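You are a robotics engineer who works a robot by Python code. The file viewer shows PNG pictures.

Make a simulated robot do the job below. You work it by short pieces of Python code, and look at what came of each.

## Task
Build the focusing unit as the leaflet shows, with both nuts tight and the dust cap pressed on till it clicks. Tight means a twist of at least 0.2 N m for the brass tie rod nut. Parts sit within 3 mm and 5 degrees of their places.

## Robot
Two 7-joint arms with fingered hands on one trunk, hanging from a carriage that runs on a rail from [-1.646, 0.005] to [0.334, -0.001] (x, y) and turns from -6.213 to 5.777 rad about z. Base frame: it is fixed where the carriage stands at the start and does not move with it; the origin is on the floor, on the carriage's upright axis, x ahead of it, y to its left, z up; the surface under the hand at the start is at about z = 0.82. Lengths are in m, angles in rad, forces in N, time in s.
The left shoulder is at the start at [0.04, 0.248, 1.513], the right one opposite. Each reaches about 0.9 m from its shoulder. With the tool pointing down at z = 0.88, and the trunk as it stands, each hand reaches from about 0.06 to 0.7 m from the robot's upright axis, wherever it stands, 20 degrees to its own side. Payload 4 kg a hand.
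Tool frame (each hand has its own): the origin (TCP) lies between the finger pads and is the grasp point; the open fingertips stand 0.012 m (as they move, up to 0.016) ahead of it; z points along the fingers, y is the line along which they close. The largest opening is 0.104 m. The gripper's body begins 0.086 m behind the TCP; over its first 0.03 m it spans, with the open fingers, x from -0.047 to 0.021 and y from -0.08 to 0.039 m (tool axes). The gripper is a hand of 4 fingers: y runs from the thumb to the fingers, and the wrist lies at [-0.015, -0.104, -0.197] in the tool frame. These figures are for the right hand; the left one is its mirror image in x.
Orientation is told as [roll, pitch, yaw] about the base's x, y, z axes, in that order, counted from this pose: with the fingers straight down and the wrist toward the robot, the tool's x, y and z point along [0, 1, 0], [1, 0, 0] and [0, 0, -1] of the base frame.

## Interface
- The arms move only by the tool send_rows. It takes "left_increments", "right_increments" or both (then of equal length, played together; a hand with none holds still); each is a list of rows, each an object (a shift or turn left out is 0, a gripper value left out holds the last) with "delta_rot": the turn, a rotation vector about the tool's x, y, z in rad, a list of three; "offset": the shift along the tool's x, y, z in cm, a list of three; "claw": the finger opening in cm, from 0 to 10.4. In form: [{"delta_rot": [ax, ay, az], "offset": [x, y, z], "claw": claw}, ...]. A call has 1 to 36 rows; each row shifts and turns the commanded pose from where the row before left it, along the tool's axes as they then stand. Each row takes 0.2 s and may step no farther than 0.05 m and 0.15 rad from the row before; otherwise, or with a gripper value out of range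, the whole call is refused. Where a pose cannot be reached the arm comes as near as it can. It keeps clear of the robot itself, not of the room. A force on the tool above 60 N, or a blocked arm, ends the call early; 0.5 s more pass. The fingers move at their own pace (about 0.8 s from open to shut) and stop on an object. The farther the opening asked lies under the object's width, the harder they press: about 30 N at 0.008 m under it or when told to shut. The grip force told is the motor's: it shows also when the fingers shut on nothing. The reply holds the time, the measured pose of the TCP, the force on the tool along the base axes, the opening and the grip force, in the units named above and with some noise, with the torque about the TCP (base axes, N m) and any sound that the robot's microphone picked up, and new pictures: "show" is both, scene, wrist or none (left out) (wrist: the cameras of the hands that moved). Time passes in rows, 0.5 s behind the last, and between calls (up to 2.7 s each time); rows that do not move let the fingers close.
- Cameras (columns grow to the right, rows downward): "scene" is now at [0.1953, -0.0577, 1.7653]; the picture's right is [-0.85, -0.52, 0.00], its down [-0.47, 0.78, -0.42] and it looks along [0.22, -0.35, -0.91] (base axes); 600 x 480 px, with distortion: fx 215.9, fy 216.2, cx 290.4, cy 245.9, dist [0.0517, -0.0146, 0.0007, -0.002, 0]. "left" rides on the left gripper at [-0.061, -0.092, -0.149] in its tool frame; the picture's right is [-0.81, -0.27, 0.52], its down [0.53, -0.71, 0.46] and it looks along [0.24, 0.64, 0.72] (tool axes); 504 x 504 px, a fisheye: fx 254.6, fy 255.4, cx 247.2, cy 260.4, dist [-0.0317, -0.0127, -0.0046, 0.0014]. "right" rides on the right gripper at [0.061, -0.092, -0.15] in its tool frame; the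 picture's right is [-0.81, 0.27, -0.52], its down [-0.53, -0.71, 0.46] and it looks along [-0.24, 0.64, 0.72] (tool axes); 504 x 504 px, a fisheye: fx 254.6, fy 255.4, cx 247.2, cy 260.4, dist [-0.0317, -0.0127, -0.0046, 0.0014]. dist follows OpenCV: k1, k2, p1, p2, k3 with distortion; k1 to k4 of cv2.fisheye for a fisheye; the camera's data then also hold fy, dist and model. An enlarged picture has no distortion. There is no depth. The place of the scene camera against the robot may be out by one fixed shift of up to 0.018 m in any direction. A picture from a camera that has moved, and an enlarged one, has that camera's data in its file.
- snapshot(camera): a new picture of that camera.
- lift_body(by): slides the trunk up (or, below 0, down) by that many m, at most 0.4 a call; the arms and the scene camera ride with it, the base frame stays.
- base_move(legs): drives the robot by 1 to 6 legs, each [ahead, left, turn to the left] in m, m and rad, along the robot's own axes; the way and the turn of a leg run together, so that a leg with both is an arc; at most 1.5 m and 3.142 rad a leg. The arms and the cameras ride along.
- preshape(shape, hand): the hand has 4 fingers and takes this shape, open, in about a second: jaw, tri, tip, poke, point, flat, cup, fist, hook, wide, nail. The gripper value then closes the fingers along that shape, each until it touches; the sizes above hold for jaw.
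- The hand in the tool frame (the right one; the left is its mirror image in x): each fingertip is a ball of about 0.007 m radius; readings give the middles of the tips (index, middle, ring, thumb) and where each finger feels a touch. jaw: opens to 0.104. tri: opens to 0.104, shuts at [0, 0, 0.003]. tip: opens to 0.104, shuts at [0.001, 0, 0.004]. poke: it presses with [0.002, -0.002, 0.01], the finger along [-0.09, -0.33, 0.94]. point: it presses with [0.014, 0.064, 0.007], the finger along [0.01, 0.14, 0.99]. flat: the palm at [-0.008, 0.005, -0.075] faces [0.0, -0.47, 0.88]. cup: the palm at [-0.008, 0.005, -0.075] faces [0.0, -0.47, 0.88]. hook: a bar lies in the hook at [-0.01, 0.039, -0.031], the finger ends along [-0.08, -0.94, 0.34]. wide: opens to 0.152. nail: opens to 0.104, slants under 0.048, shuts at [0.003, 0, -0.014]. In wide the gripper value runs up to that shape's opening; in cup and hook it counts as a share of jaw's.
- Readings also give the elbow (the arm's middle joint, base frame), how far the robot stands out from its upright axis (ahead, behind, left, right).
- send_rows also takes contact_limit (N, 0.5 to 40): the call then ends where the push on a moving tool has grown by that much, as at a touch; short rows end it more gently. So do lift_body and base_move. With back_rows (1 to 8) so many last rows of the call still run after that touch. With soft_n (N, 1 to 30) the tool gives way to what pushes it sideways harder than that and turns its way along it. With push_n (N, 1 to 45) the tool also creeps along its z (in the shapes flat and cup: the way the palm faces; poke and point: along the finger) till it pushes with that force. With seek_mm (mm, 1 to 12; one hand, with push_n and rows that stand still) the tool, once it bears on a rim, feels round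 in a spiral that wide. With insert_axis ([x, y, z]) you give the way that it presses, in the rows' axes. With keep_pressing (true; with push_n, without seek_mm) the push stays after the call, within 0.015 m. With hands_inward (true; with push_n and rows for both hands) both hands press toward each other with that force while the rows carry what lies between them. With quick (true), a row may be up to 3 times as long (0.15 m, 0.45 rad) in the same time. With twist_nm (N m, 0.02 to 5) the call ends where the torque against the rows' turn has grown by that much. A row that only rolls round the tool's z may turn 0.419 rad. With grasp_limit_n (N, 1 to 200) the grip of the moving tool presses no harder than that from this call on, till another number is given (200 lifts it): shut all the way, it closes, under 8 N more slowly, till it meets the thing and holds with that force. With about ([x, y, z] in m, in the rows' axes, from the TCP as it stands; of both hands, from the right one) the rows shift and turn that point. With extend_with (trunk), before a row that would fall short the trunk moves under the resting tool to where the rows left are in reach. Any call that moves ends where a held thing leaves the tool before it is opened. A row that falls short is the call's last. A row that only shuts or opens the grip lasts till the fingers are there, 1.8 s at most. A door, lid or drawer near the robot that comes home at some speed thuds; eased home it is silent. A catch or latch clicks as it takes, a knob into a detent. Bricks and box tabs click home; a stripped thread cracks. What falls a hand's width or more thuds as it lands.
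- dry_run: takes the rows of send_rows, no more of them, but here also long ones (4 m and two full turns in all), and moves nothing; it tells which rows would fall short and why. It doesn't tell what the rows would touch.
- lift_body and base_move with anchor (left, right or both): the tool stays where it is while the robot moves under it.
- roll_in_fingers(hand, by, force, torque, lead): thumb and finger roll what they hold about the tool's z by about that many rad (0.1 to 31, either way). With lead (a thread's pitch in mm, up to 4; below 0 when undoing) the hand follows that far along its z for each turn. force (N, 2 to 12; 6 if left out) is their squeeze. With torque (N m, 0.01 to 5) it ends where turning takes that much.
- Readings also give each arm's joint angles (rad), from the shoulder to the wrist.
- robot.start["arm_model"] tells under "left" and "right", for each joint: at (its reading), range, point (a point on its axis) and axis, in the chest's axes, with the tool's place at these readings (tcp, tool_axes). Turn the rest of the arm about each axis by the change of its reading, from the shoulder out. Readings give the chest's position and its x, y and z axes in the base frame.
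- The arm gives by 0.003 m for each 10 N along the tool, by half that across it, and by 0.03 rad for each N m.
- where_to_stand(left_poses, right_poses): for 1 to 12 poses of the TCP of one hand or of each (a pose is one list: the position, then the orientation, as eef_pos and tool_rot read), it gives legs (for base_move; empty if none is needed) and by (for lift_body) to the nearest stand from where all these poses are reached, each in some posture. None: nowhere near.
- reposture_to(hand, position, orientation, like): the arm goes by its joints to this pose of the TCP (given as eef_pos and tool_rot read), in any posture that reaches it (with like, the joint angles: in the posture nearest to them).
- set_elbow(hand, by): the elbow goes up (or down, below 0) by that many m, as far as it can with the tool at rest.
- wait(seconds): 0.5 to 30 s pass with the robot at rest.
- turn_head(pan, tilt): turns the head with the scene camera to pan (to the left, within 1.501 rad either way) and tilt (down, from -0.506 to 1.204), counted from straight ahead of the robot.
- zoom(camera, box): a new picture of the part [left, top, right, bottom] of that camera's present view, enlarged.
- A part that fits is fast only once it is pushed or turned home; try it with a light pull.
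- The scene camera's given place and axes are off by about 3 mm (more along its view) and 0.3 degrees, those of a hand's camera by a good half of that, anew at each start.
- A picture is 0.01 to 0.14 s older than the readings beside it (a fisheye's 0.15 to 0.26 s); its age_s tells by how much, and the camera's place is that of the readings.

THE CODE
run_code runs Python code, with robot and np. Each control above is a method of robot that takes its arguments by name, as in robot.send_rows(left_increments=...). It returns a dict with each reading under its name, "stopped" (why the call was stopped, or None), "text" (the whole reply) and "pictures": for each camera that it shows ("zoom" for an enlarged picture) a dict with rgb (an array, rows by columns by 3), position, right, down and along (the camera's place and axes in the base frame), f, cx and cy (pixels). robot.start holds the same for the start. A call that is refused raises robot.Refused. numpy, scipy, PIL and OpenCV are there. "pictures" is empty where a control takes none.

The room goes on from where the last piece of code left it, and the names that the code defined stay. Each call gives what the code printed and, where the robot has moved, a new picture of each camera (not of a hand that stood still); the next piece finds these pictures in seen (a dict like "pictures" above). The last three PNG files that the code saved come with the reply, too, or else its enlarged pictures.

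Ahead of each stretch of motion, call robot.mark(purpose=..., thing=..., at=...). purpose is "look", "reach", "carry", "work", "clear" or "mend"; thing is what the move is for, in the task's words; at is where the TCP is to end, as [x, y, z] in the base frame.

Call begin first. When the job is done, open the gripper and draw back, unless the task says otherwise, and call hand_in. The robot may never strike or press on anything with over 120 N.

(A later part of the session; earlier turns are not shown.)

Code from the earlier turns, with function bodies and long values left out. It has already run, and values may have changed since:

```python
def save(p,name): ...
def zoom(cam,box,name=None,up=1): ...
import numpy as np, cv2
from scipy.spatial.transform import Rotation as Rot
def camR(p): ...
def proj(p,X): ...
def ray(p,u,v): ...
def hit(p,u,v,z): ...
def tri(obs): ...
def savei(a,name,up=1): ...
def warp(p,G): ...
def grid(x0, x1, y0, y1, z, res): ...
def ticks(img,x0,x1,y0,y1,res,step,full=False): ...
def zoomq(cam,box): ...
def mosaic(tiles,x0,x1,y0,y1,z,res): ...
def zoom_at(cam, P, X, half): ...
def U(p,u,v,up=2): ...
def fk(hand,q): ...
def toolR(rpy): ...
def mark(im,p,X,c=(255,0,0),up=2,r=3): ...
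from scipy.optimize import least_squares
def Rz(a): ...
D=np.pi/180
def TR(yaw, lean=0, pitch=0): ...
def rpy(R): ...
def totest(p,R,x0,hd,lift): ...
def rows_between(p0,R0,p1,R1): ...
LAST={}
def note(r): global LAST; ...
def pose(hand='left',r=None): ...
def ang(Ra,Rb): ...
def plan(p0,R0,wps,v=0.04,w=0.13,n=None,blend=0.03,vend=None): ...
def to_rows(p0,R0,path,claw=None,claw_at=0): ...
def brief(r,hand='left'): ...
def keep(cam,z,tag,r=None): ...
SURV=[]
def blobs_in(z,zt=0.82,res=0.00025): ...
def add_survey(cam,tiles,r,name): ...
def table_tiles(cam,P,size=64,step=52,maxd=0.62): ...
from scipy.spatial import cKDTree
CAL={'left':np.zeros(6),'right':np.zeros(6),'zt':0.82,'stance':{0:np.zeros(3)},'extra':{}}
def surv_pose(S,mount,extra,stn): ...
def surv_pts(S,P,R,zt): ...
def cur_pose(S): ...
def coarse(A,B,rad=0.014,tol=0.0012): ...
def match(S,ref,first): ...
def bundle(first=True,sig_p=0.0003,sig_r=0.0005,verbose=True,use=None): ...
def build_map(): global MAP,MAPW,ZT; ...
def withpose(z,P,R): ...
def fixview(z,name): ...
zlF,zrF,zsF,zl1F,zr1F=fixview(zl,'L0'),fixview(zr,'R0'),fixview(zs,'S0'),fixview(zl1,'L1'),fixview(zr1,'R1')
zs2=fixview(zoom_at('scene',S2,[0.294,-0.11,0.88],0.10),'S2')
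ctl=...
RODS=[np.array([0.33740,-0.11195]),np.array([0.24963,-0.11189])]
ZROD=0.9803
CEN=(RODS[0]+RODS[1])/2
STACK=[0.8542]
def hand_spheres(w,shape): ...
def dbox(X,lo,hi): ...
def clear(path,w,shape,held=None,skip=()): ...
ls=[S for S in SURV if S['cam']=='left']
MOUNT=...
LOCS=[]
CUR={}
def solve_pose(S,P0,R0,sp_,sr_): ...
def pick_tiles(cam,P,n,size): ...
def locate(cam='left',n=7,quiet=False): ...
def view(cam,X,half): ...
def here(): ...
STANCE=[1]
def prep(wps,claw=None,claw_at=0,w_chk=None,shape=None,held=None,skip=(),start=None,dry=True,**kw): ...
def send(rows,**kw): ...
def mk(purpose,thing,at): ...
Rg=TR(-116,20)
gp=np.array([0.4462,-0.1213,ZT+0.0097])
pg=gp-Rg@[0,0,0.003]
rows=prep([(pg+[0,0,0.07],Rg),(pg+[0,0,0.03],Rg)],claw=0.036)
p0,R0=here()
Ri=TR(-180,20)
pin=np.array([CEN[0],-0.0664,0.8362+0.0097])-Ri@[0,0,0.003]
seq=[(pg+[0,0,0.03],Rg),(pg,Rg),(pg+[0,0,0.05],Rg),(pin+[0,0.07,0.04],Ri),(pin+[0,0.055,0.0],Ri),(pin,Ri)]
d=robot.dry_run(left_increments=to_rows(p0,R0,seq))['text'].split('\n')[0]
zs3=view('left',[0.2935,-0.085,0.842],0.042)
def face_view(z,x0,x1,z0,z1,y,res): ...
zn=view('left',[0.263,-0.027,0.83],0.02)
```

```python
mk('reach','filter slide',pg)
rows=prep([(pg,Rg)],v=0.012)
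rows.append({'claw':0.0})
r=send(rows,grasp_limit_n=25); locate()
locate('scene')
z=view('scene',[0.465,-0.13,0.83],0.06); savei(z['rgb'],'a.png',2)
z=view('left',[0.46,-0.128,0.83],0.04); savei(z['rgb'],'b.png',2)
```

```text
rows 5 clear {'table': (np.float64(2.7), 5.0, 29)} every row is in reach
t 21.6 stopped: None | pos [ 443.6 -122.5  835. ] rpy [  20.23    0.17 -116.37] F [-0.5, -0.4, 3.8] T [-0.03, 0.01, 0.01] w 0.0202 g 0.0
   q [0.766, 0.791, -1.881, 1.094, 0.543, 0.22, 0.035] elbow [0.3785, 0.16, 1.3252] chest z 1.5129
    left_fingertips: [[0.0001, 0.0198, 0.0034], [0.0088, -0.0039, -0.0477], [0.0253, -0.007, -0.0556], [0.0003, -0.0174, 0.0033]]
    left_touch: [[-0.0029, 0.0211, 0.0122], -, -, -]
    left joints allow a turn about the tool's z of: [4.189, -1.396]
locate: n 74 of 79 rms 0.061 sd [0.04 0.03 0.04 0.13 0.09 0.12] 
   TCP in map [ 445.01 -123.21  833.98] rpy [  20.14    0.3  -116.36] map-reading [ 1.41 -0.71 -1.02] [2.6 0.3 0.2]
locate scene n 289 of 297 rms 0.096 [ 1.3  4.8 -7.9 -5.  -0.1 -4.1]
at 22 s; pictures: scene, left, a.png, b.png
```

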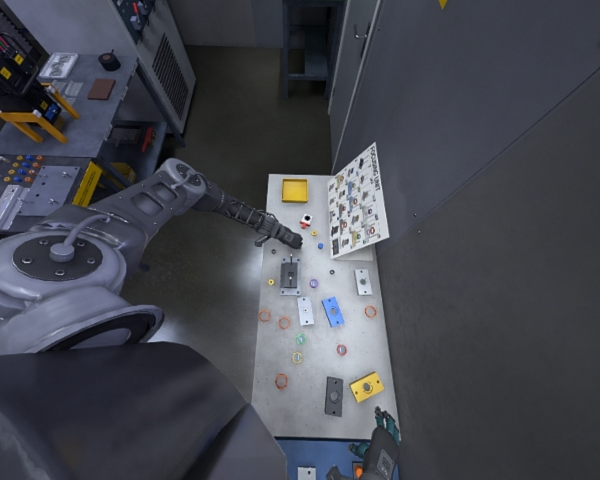

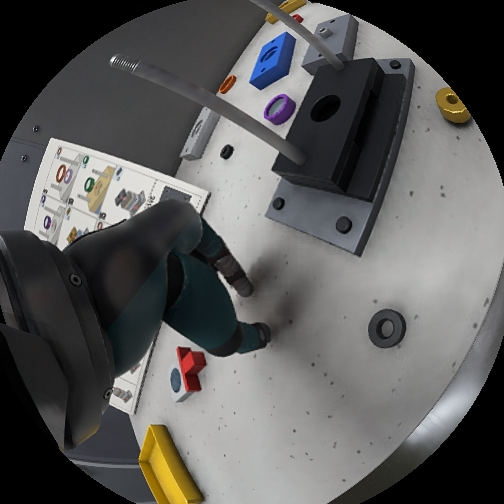

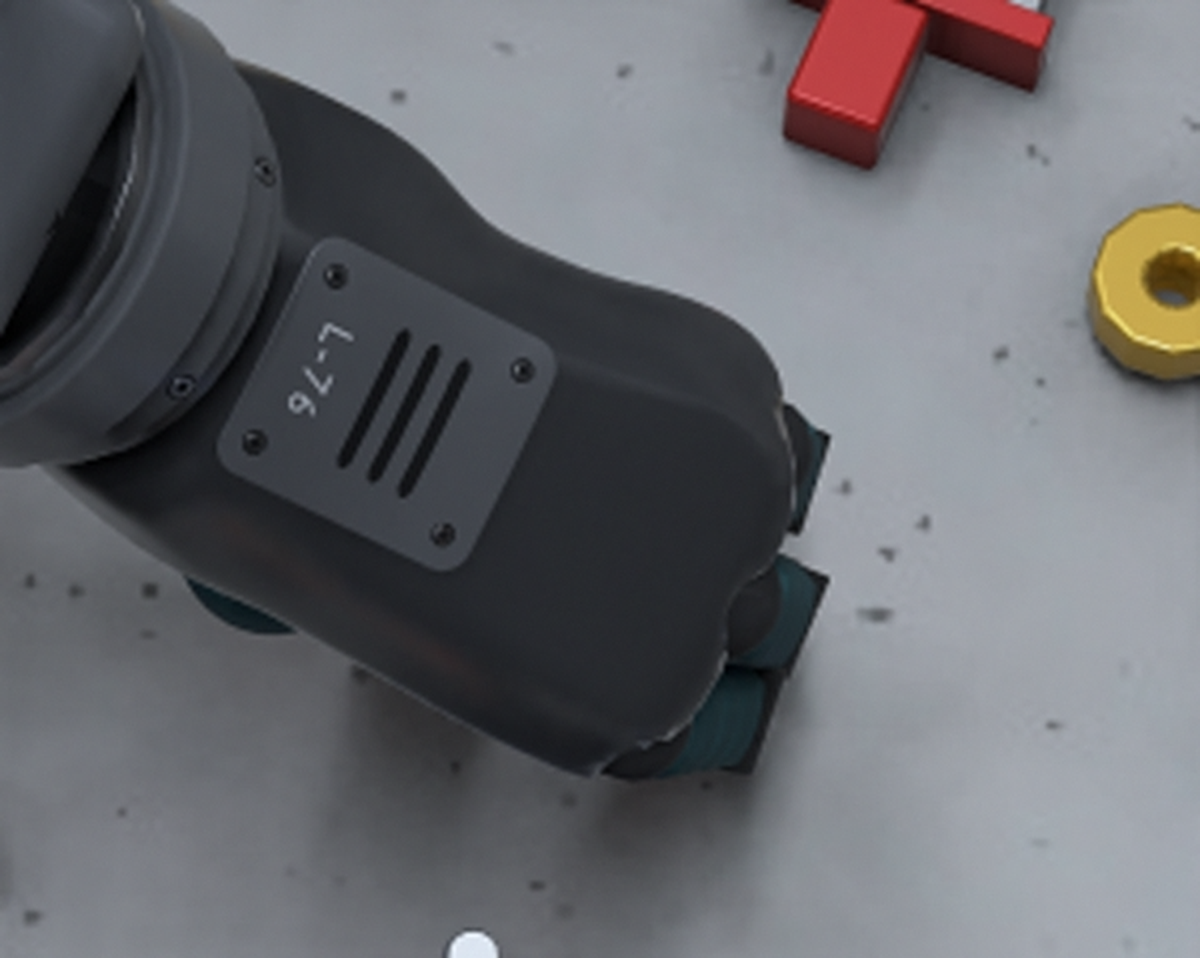

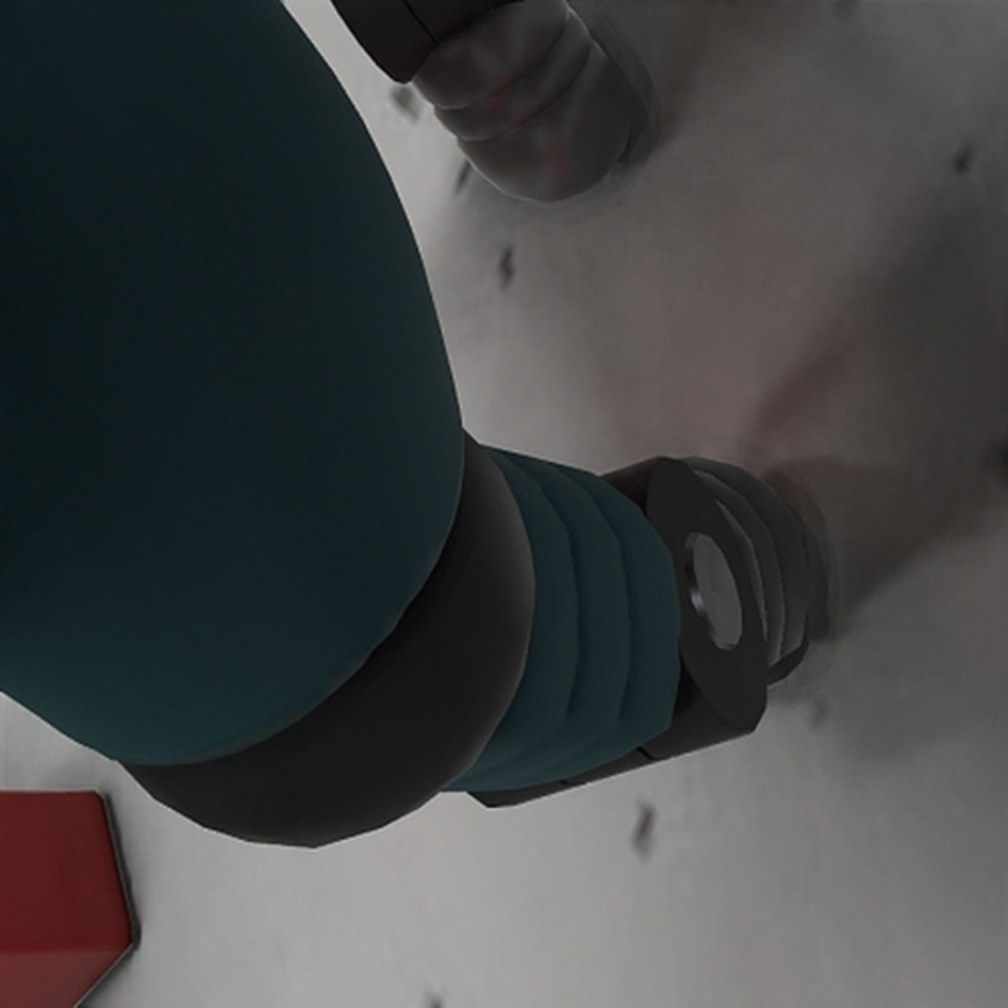

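```python
print(LAST['text'])
zA=view('scene',[0.56,-0.16,0.83],0.07); savei(zA['rgb'],'a.png',2)
zB=view('left',[0.56,-0.165,0.83],0.05); savei(zB['rgb'],'b.png',2)
Sx=CUR['scene']
tS3=[withpose(t,Sx['P'],Sx['Rc']) for t in table_tiles('scene',Sx['pic'],size=72,step=58)]
b=(-0.25,0.85,-0.52,0.05)
savei(ticks(mosaic(tS3,*b,ZT,0.0008),*b,0.0008,0.05),'c.png')
```

```text
time_s: 21.6
left_eef_pos: [0.4436, -0.1225, 0.835]
left_tool_rot: [0.353, 0.003, -2.031]
left_force: [-0.5, -0.4, 3.8]
left_torque: [-0.03, 0.01, 0.01]
left_width: 0.0202
left_gripper_force: 0.0
left_shape: tip
left_fingertips: [[0.0001, 0.0198, 0.0034], [0.0088, -0.0039, -0.0477], [0.0253, -0.007, -0.0556], [0.0003, -0.0174, 0.0033]]
left_touch: [[-0.0029, 0.0211, 0.0122], -, -, -]
left_joint angles: [0.766, 0.791, -1.881, 1.094, 0.543, 0.22, 0.035]
left_elbow: [0.3785, 0.16, 1.3252]
right_eef_pos: [-0.1674, -0.3223, 1.0199]
right_tool_rot: [-0.001, 0.001, -0.824]
right_force: [-0.1, 0.5, -0.1]
right_torque: [0.02, 0.0, 0.03]
right_width: 0.1037
right_gripper_force: 0.0
right_shape: jaw
right_fingertips: [[0.006, 0.0586, 0.0031], [-0.0107, 0.0588, 0.004], [-0.0276, 0.0586, 0.0008], [-0.0005, -0.0585, 0.0012]]
right_joint angles: [-1.15, 0.211, 0.065, 2.403, 0.028, -0.614, 0.197]
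right_elbow: [-0.4948, -0.0436, 1.358]
left joints allow a turn about the tool's z of: [4.189, -1.396]
trunk travel left (down, up): [-0.636, 0.127]
robot x, y, heading: [-0.0981, 0.0029, -0.825]
stands out: [0.497, 0.307, 0.532, 0.378]
chest position: [-0.099, -0.0007, 1.5129]
chest axes: [[0.68, -0.7332, 0.0002], [0.7332, 0.68, -0.0001], [-0.0001, 0.0002, 1.0]]
head pan, tilt: [0.85, 1.201]
at 22 s; pictures: a.png, b.png, c.png
```

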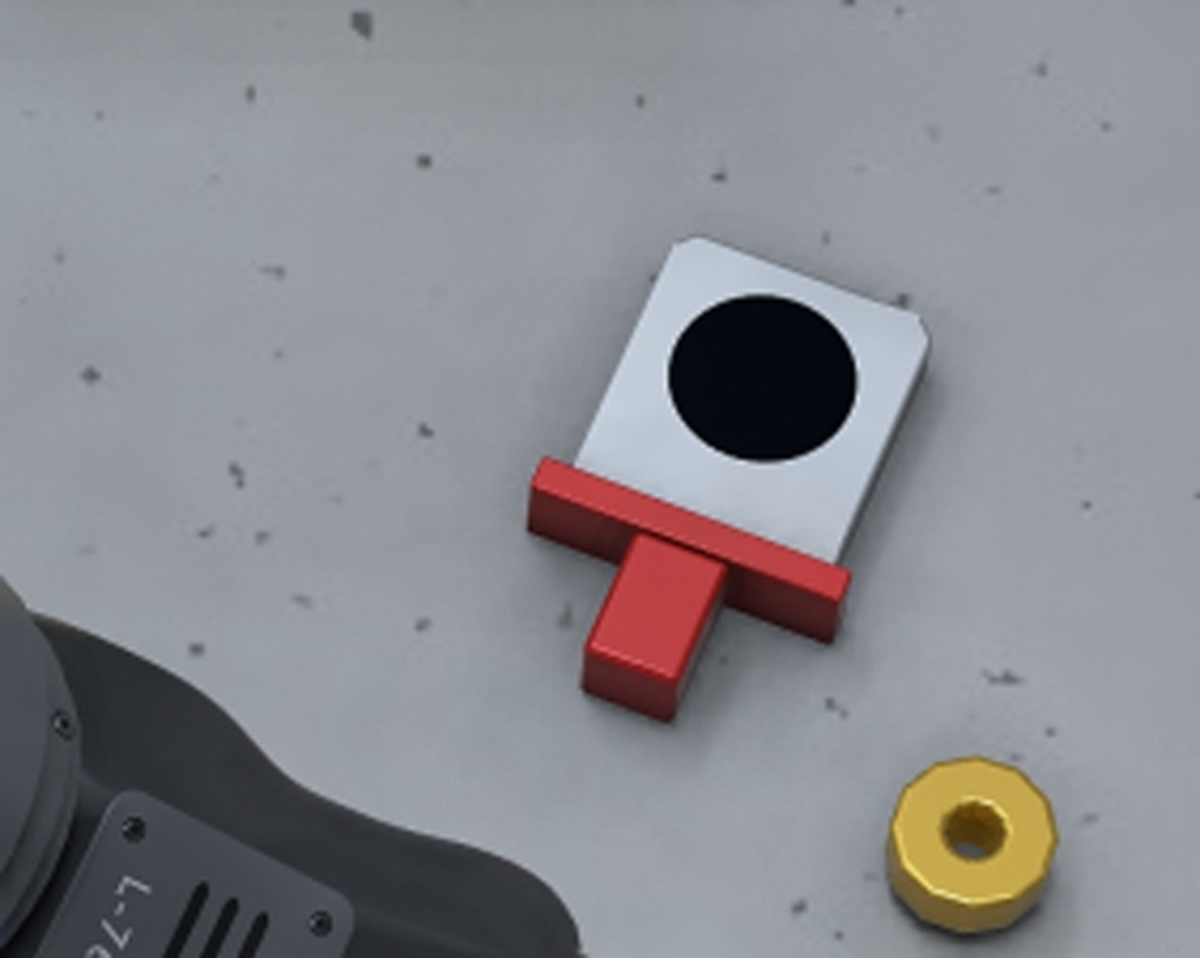

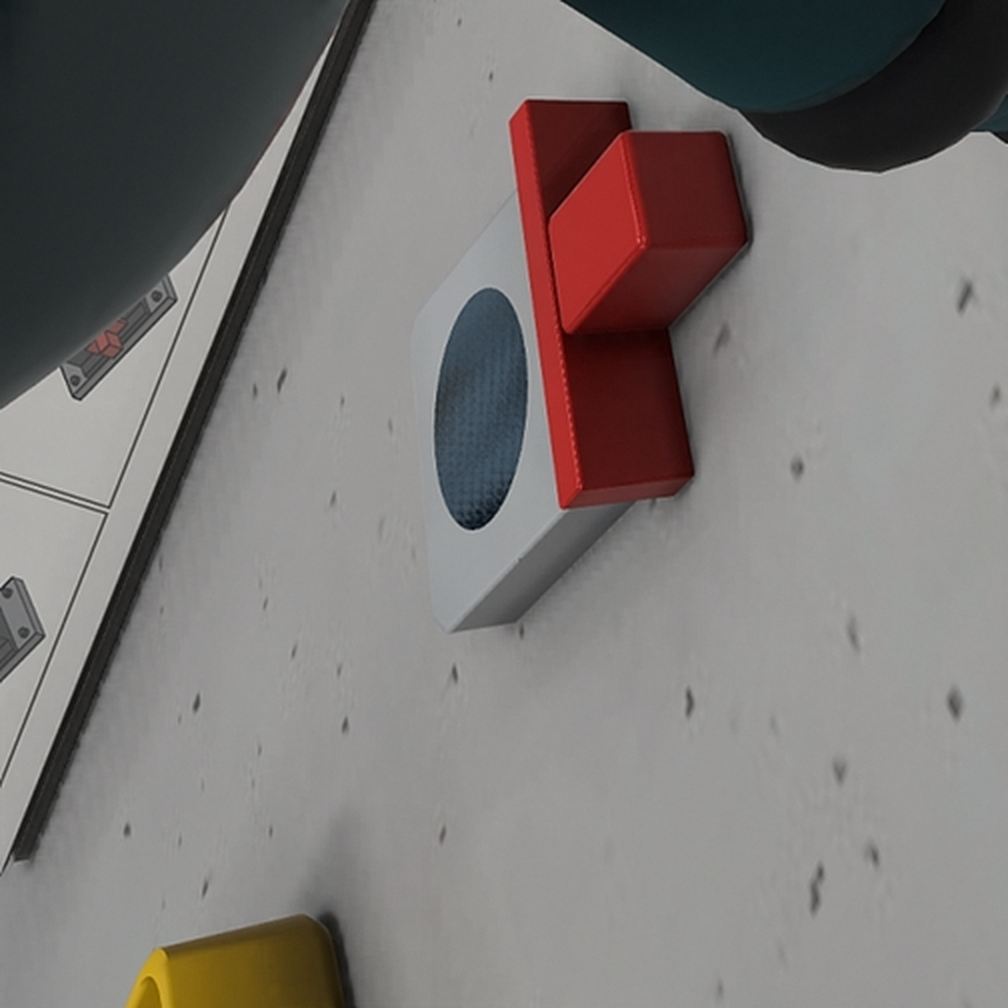

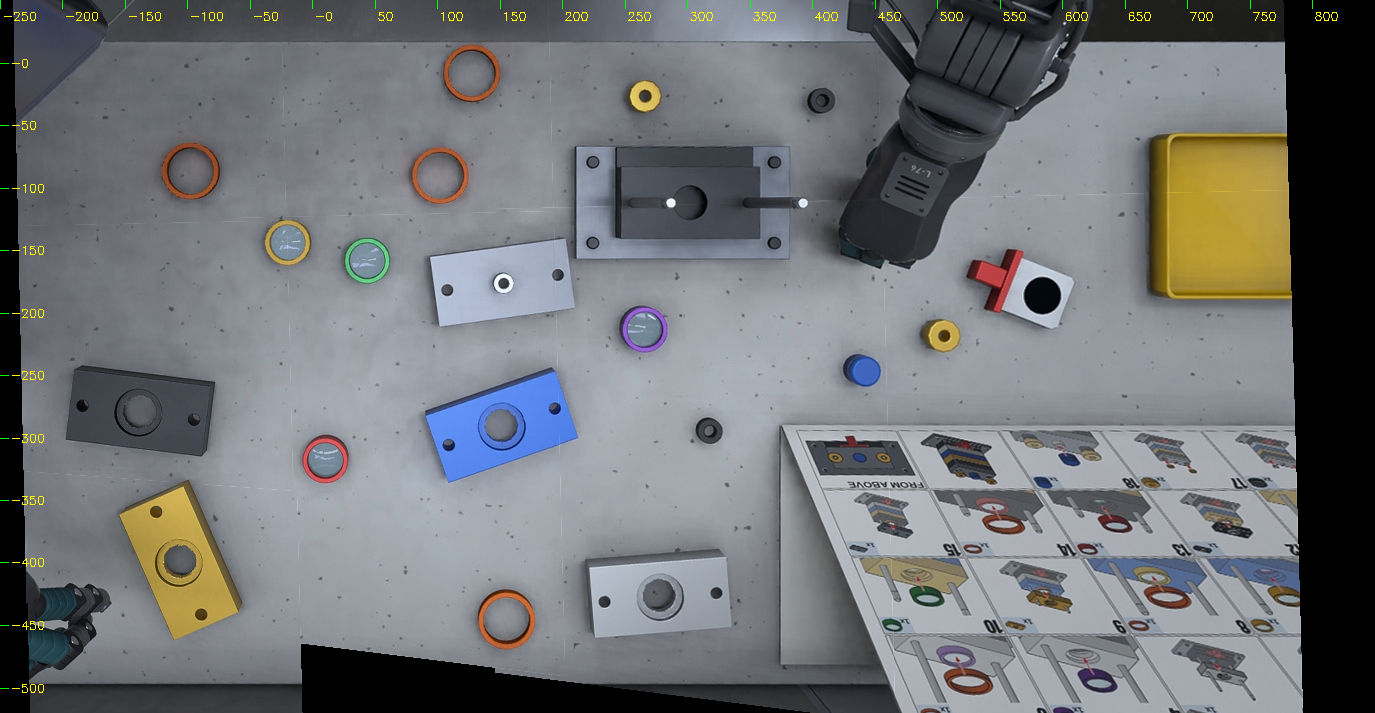

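```python
o={'flAback':[U(zA,545,458),U(zB,561,507)],'flAfront':[U(zA,530,484),U(zB,578,488)],'flBback':[U(zA,850,574),U(zB,511,122)],'flBfront':[U(zA,837,602),U(zB,527,101)],
'tabA':[U(zA,586,648),U(zB,644,244)],'tabB':[U(zA,677,680),U(zB,626,134)],'lens':[U(zA,763,378),U(zB,481,409)],'sideA':[U(zA,674,243),U(zB,450,631)]}
Q={}
for k,v in o.items():
    Q[k],e=tri(v); print(k,np.round(Q[k]*1000,1),np.round(e[0]*1000,2))
for k in ['flAback','flAfront','flBback','flBfront','tabA','tabB']: Q[k]=hit(*o[k][0],0.8363)
d=Q['flBback']-Q['flAback']+Q['flBfront']-Q['flAfront']; a_sl=np.arctan2(d[1],d[0])/D+90
ff=(Q['flAfront']+Q['flBfront'])/2; d2=hit(*o['lens'][0],0.8308)-(Q['tabA']+Q['tabB'])/2; print(a_sl,np.arctan2(d2[1],d2[0])/D,ff)
a_sl=(a_sl+np.arctan2(d2[1],d2[0])/D)/2; ax=np.array([np.cos(a_sl*D),np.sin(a_sl*D),0])
Rg=TR(a_sl-90,20); gp=ff-0.0125*ax; gp[2]=ZT+0.0122; pg=gp-Rg@[0,0,0.0033]; print(pg)
p0,R0=here()
rows=prep([(p0+[0.005,0,0.035],None),(pg+[0,0,0.07],Rg)],claw=0.036)
```

```text
flAback [ 560.3 -151.   836. ] 0.17
flAfront [ 555.3 -148.7  836.5] 0.07
flBback [ 541.5 -198.3  835.9] 0.22
flBfront [ 536.5 -196.2  836.1] 0.19
tabA [ 527.8 -157.6  835.6] 0.18
tabB [ 522.9 -171.6  835.1] 0.14
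lens [ 578.6 -185.4  830.1] 0.27
sideA [ 602.5 -171.6  829.5] 0.01
-21.876745558785487 -21.44784683830165 [ 0.54577672 -0.17252624  0.8363    ]
[ 0.53311056 -0.16749541  0.83586176]
rows 5 clear {'table': (np.float64(3.5), 0.0, 29)} every row is in reach
at 22 s; pictures: scene
```

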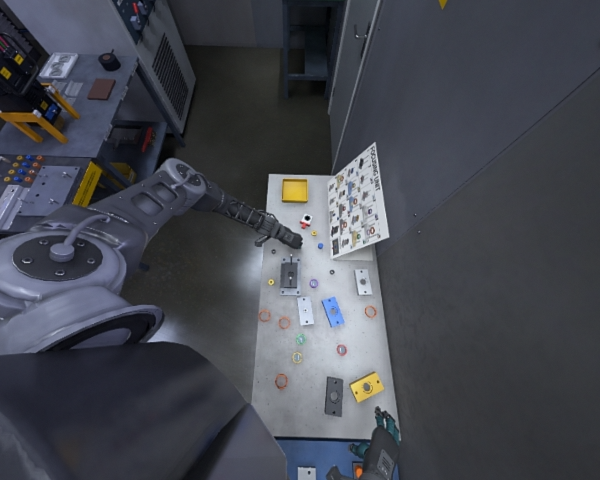

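```python
pg[2]=0.8353
mk('mend','filter slide (it lies farther on)',pg+[0,0,0.025]); send(rows)
r=note(robot.lift_body(by=-0.045)); brief(r)
locate(); locate('scene',n=4)
def overlay(z,curves,name,up=2,gain=1.0,col=(0,255,0)):
    im=cv2.resize(np.clip(np.asarray(z['rgb']).astype(float)*gain,0,255).astype(np.uint8),None,fx=up,fy=up,interpolation=cv2.INTER_CUBIC)
    for c in curves:
        uv=(proj(z,np.array(c))+.5)*up-.5
        for u,v in uv:
            if np.isfinite(u) and abs(u)<1e4 and abs(v)<1e4: cv2.circle(im,(int(round(u)),int(round(v))),1,col,-1)
    savei(im,name)
def seg(a,b,n=12): return np.linspace(np.array(a,float),np.array(b,float),n)
def circ(c,r,n=48,R=np.eye(3)): t=np.linspace(0,2*np.pi,n,endpoint=False); return np.array(c)+np.c_[r*np.cos(t),r*np.sin(t),0*t]@R.T
def rect(x0,x1,y0,y1,z,n=10): return np.vstack([seg([x0,y0,z],[x1,y0,z],n),seg([x1,y0,z],[x1,y1,z],n),seg([x1,y1,z],[x0,y1,z],n),seg([x0,y1,z],[x0,y0,z],n)])
# slide model: origin at flange front, bottom; x toward the nose
SL=np.vstack([rect(0,0.0055,-0.0257,0.0257,0.0155),rect(-0.0225,0,-0.0078,0.0078,0.0152,6),circ([0.0348,0,0.0098],0.0147,30),seg([-0.0225,-0.0078,0],[-0.0225,0.0078,0],6),seg([0,-0.0257,0],[0,0.0257,0],12),seg([0.0055,-0.022,0.0096],[0.051,-0.022,0.0096]),seg([0.0055,0.022,0.0096],[0.051,0.022,0.0096]),seg([0.054,-0.019,0.0096],[0.054,0.019,0.0096])])
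slp=np.array([ff[0],ff[1],ZT]); slR=Rz(a_sl*D)
overlay(view('left',[0.545,-0.172,0.83],0.035),[slp+SL@slR.T],'a.png')
```

```text
t 23.1 stopped: None | pos [ 534.2 -165.6  902.4] rpy [ 1.9940e+01  6.0000e-02 -1.1138e+02] F [0.0, 0.6, 1.0] T [0.05, 0.0, 0.01] w 0.0364 g 0.0
   q [1.098, 0.752, -2.189, 1.03, 0.52, 0.279, 0.384] elbow [0.4065, 0.1189, 1.381] chest z 1.5129
    left_fingertips: [[0.0005, 0.0261, 0.0035], [0.0088, -0.0044, -0.0472], [0.0253, -0.007, -0.0556], [0.0001, -0.0261, 0.0026]]
    left joints allow a turn about the tool's z of: [1.571, -0.175]
t 24.2 stopped: None | pos [ 534.3 -165.8  857.2] rpy [ 1.9940e+01  6.0000e-02 -1.1138e+02] F [0.3, -0.2, -0.4] T [-0.02, 0.0, 0.0] w 0.0364 g 0.1
   q [1.103, 0.747, -2.203, 1.03, 0.55, 0.281, 0.365] elbow [0.4053, 0.1188, 1.3386] chest z 1.4698
    left_fingertips: [[0.0005, 0.0261, 0.0035], [0.0088, -0.0044, -0.0472], [0.0253, -0.007, -0.0556], [0.0001, -0.0261, 0.0026]]
locate: n 82 of 93 rms 0.064 sd [0.05 0.03 0.05 0.2  0.11 0.12] 
   TCP in map [ 534.35 -166.09  858.94] rpy [ 1.9940e+01  2.0000e-02 -1.1129e+02] map-reading [ 0.05 -0.29  1.74] [-0.6  0.2  1.6]
locate scene n 242 of 251 rms 0.1 [ 2.1  5.1 -7.5 -5.3  0.6 -4.4]
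at 24 s; pictures: scene, right, left, a.png
```

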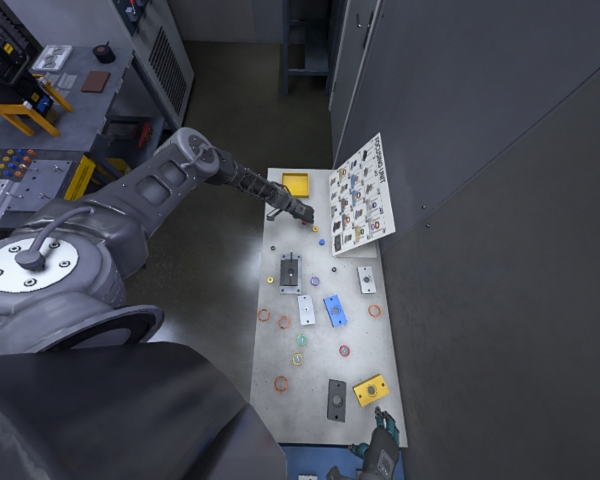

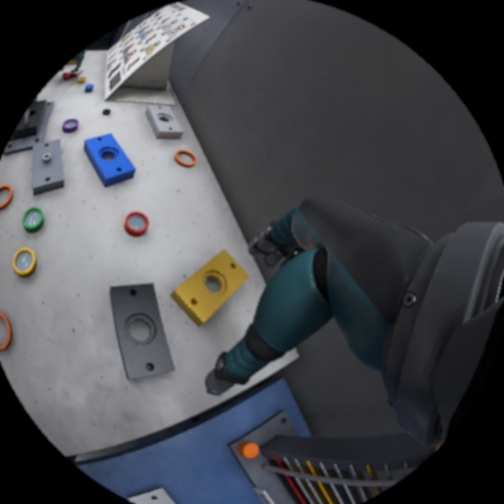

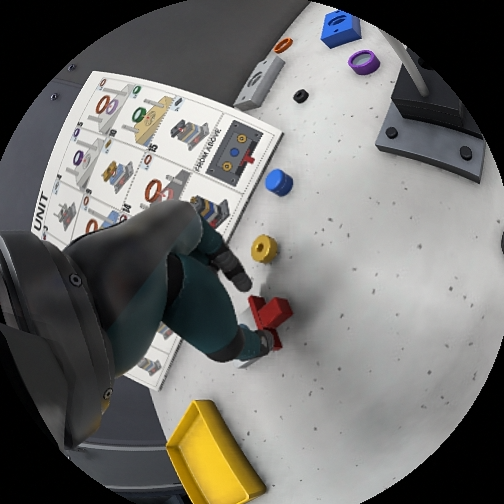

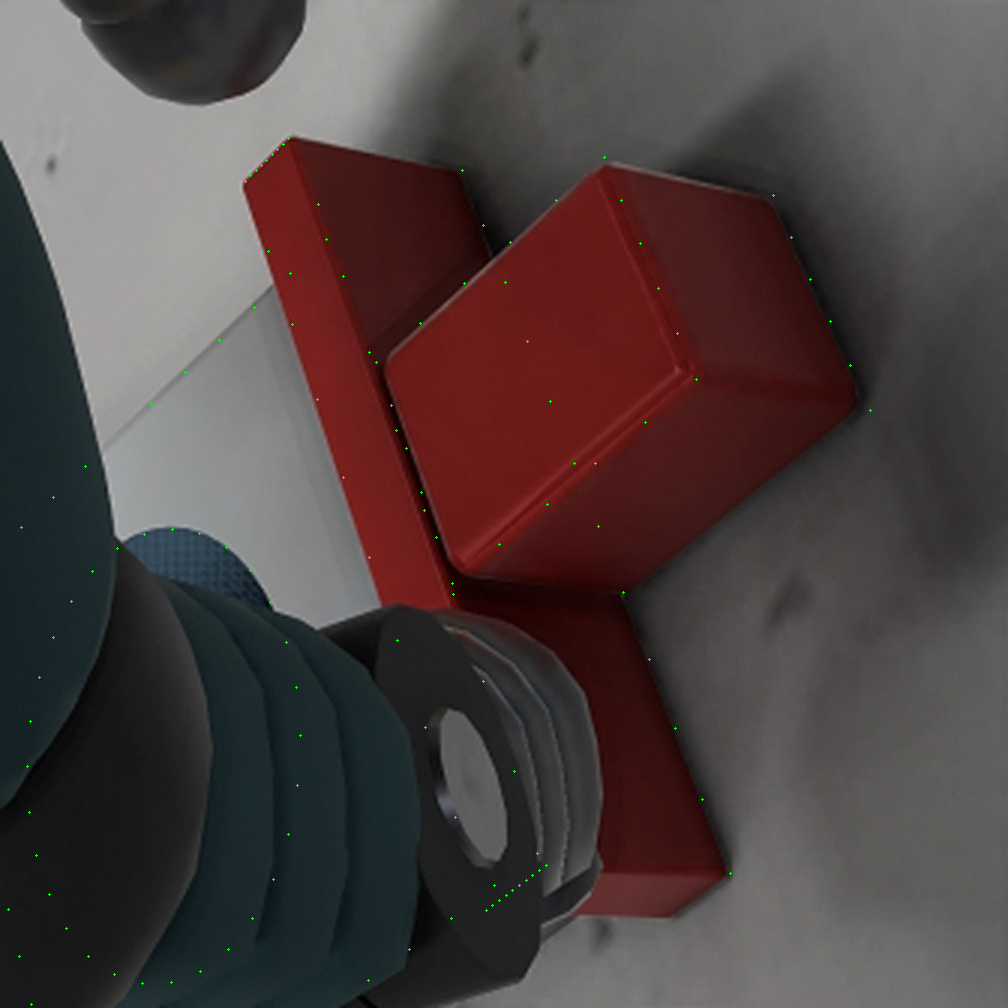

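```python
mk('reach','filter slide',pg)
rows=prep([(pg,Rg)],v=0.010)
rows+= [{'offset':[0,0,0]},{'claw':0.0}]
r=send(rows,grasp_limit_n=25); locate()
overlay(view('left',[0.545,-0.172,0.83],0.035),[slp+SL@slR.T],'a.png',gain=1.5)
```

```text
rows 4 clear {'table': (np.float64(4.9), 4.0, 29)} every row is in reach
t 27.1 stopped: None | pos [ 532.8 -167.5  832.6] rpy [  19.94    0.   -111.84] F [-1.2, 0.1, 0.4] T [-0.01, 0.03, -0.02] w 0.0114 g 24.9
   q [1.028, 0.675, -2.185, 0.894, 0.553, 0.339, 0.37] elbow [0.3939, 0.1029, 1.3146] chest z 1.4698
    left_mean force: [0.0, 0.17, 0.08]
    left_fingertips: [[-0.0014, 0.0111, 0.0028], [0.0088, -0.0029, -0.0525], [0.0254, -0.0074, -0.0601], [0.0012, -0.0122, 0.0023]]
    left_touch: [[-0.0017, 0.0081, 0.003], -, -, [-0.0002, -0.0075, 0.0021]]
    left joints allow a turn about the tool's z of: [0.873, -0.349]
locate: n 87 of 94 rms 0.05 sd [0.04 0.03 0.04 0.16 0.09 0.11] 
   TCP in map [ 533.33 -167.91  834.52] rpy [ 1.9880e+01  4.0000e-02 -1.1183e+02] map-reading [ 0.53 -0.41  1.92] [1.  0.8 0.2]
at 27 s; pictures: scene, left, a.png
```

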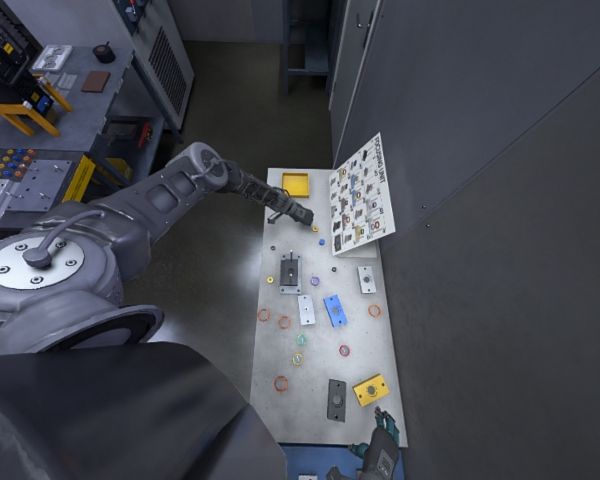

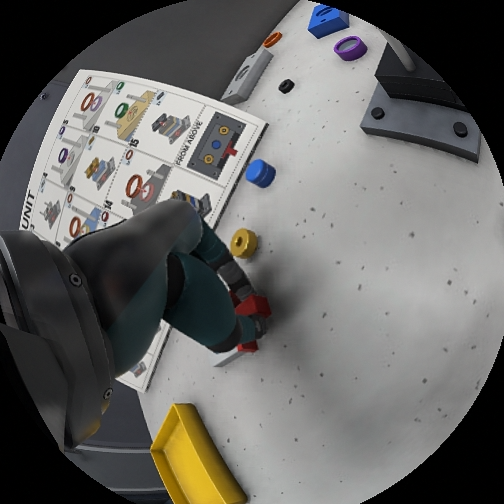

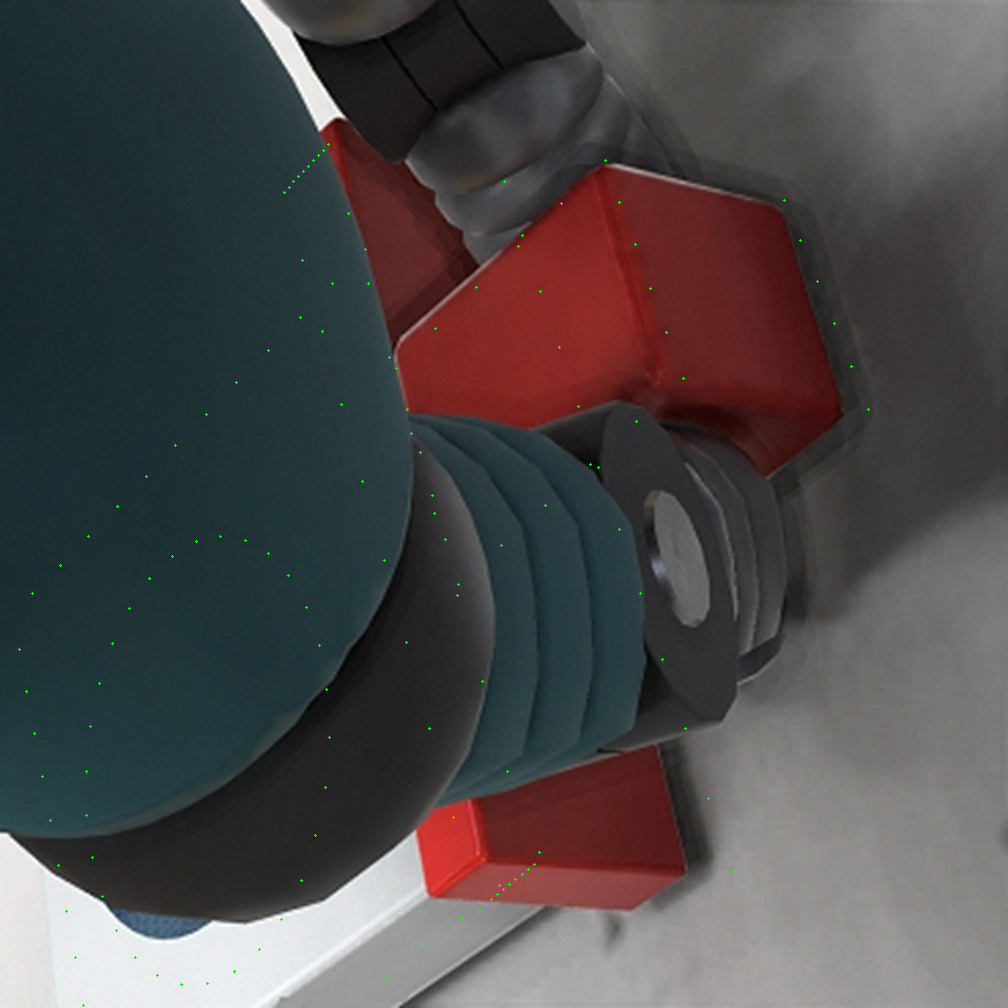

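```python
X,e=tri([U(zsF,527,857),U(zlF,101,405),U(zrF,259,518),U(zl1F,534,763),U(zr1F,76,634),U(zs2,219,658),U(zn,420,610,1.5)]); print('nut1 top',np.round(X*1000,2),np.round(np.array(e)*1000,2)); NUT1=X
Ri=TR(-184,20); ppre=np.array([CEN[0],-0.006,0.8362+0.0145+0.012])
p0,R0=here()
heldC=(R0.T@((slp+np.array([[0.05,0.018,0.005],[0.05,-0.018,0.005],[0.003,0.022,0.007],[0.003,-0.022,0.007]])@slR.T)-p0).T).T
rows=prep([(p0+[0,0.003,0.04],None),([0.42,-0.02,0.885],TR(-150,20)),(ppre+[0.0,0.004,0.012],Ri),(ppre,Ri)],held=(heldC,np.full(4,0.006)),v=0.035)
```

```text
nut1 top [262.86 -28.04 835.77] [0.05 0.5  0.02 0.15 0.3  0.27 0.47]
rows 13 clear {'rodA': (np.float64(27.1), 9.75, 37), 'rodB': (np.float64(39.1), 13.0, 37), 'stack': (np.float64(7.9), 13.0, 36), 'table': (np.float64(-1.0), 0.0, 36)} every row is in reach
at 27 s; pictures: scene
```

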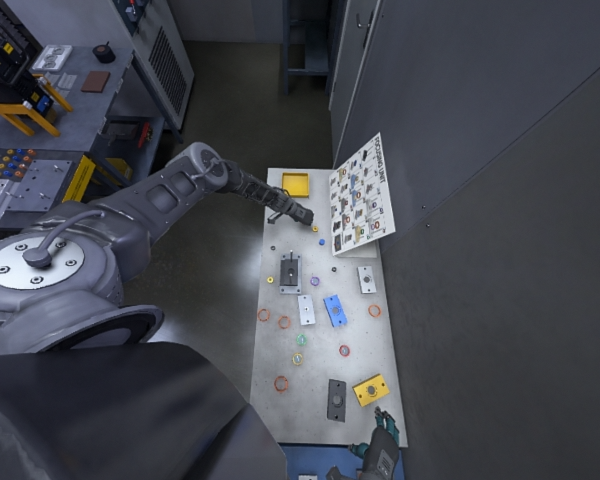

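```python
mk('carry','filter slide',ppre); r=send(rows); locate(); locate('scene',n=5)
p,R=here(); zc=view('left',p+R@[0.012,0,0.005],0.035); savei(np.clip(np.asarray(zc['rgb'])*1.5,0,255),'a.png',2)
zd=view('scene',[0.2935,-0.06,0.85],0.05); savei(zd['rgb'],'b.png',2)
```

```text
t 30.3 stopped: None | pos [292.7  -3.7 859.7] rpy [ 20.05  -0.23 175.9 ] F [0.8, 0.1, -0.7] T [0.01, 0.01, -0.03] w 0.011 g 24.8
   q [1.009, 1.058, -2.15, 1.59, -0.738, 0.618, 0.361] elbow [0.409, 0.2202, 1.3545] chest z 1.4687
    left_fingertips: [[-0.0013, 0.0117, 0.0039], [0.0093, -0.0017, -0.0588], [0.0251, -0.0052, -0.0668], [0.0006, -0.0124, 0.0015]]
    left_touch: [[-0.0006, 0.0083, 0.0036], -, -, [-0.0003, -0.0077, 0.0023]]
    left joints allow a turn about the tool's z of: [2.443, -4.887]
locate: n 63 of 63 rms 0.082 sd [0.07 0.04 0.05 0.09 0.14 0.14] 
   TCP in map [291.58  -6.55 861.69] rpy [ 2.0110e+01 -1.6000e-01  1.7586e+02] map-reading [-1.12 -2.85  1.99] [-1.1 -1.2 -0.7]
locate scene n 280 of 295 rms 0.092 [ 1.7  4.6 -7.3 -4.7  0.4 -4.3]
at 30 s; pictures: scene, left, a.png, b.png
```

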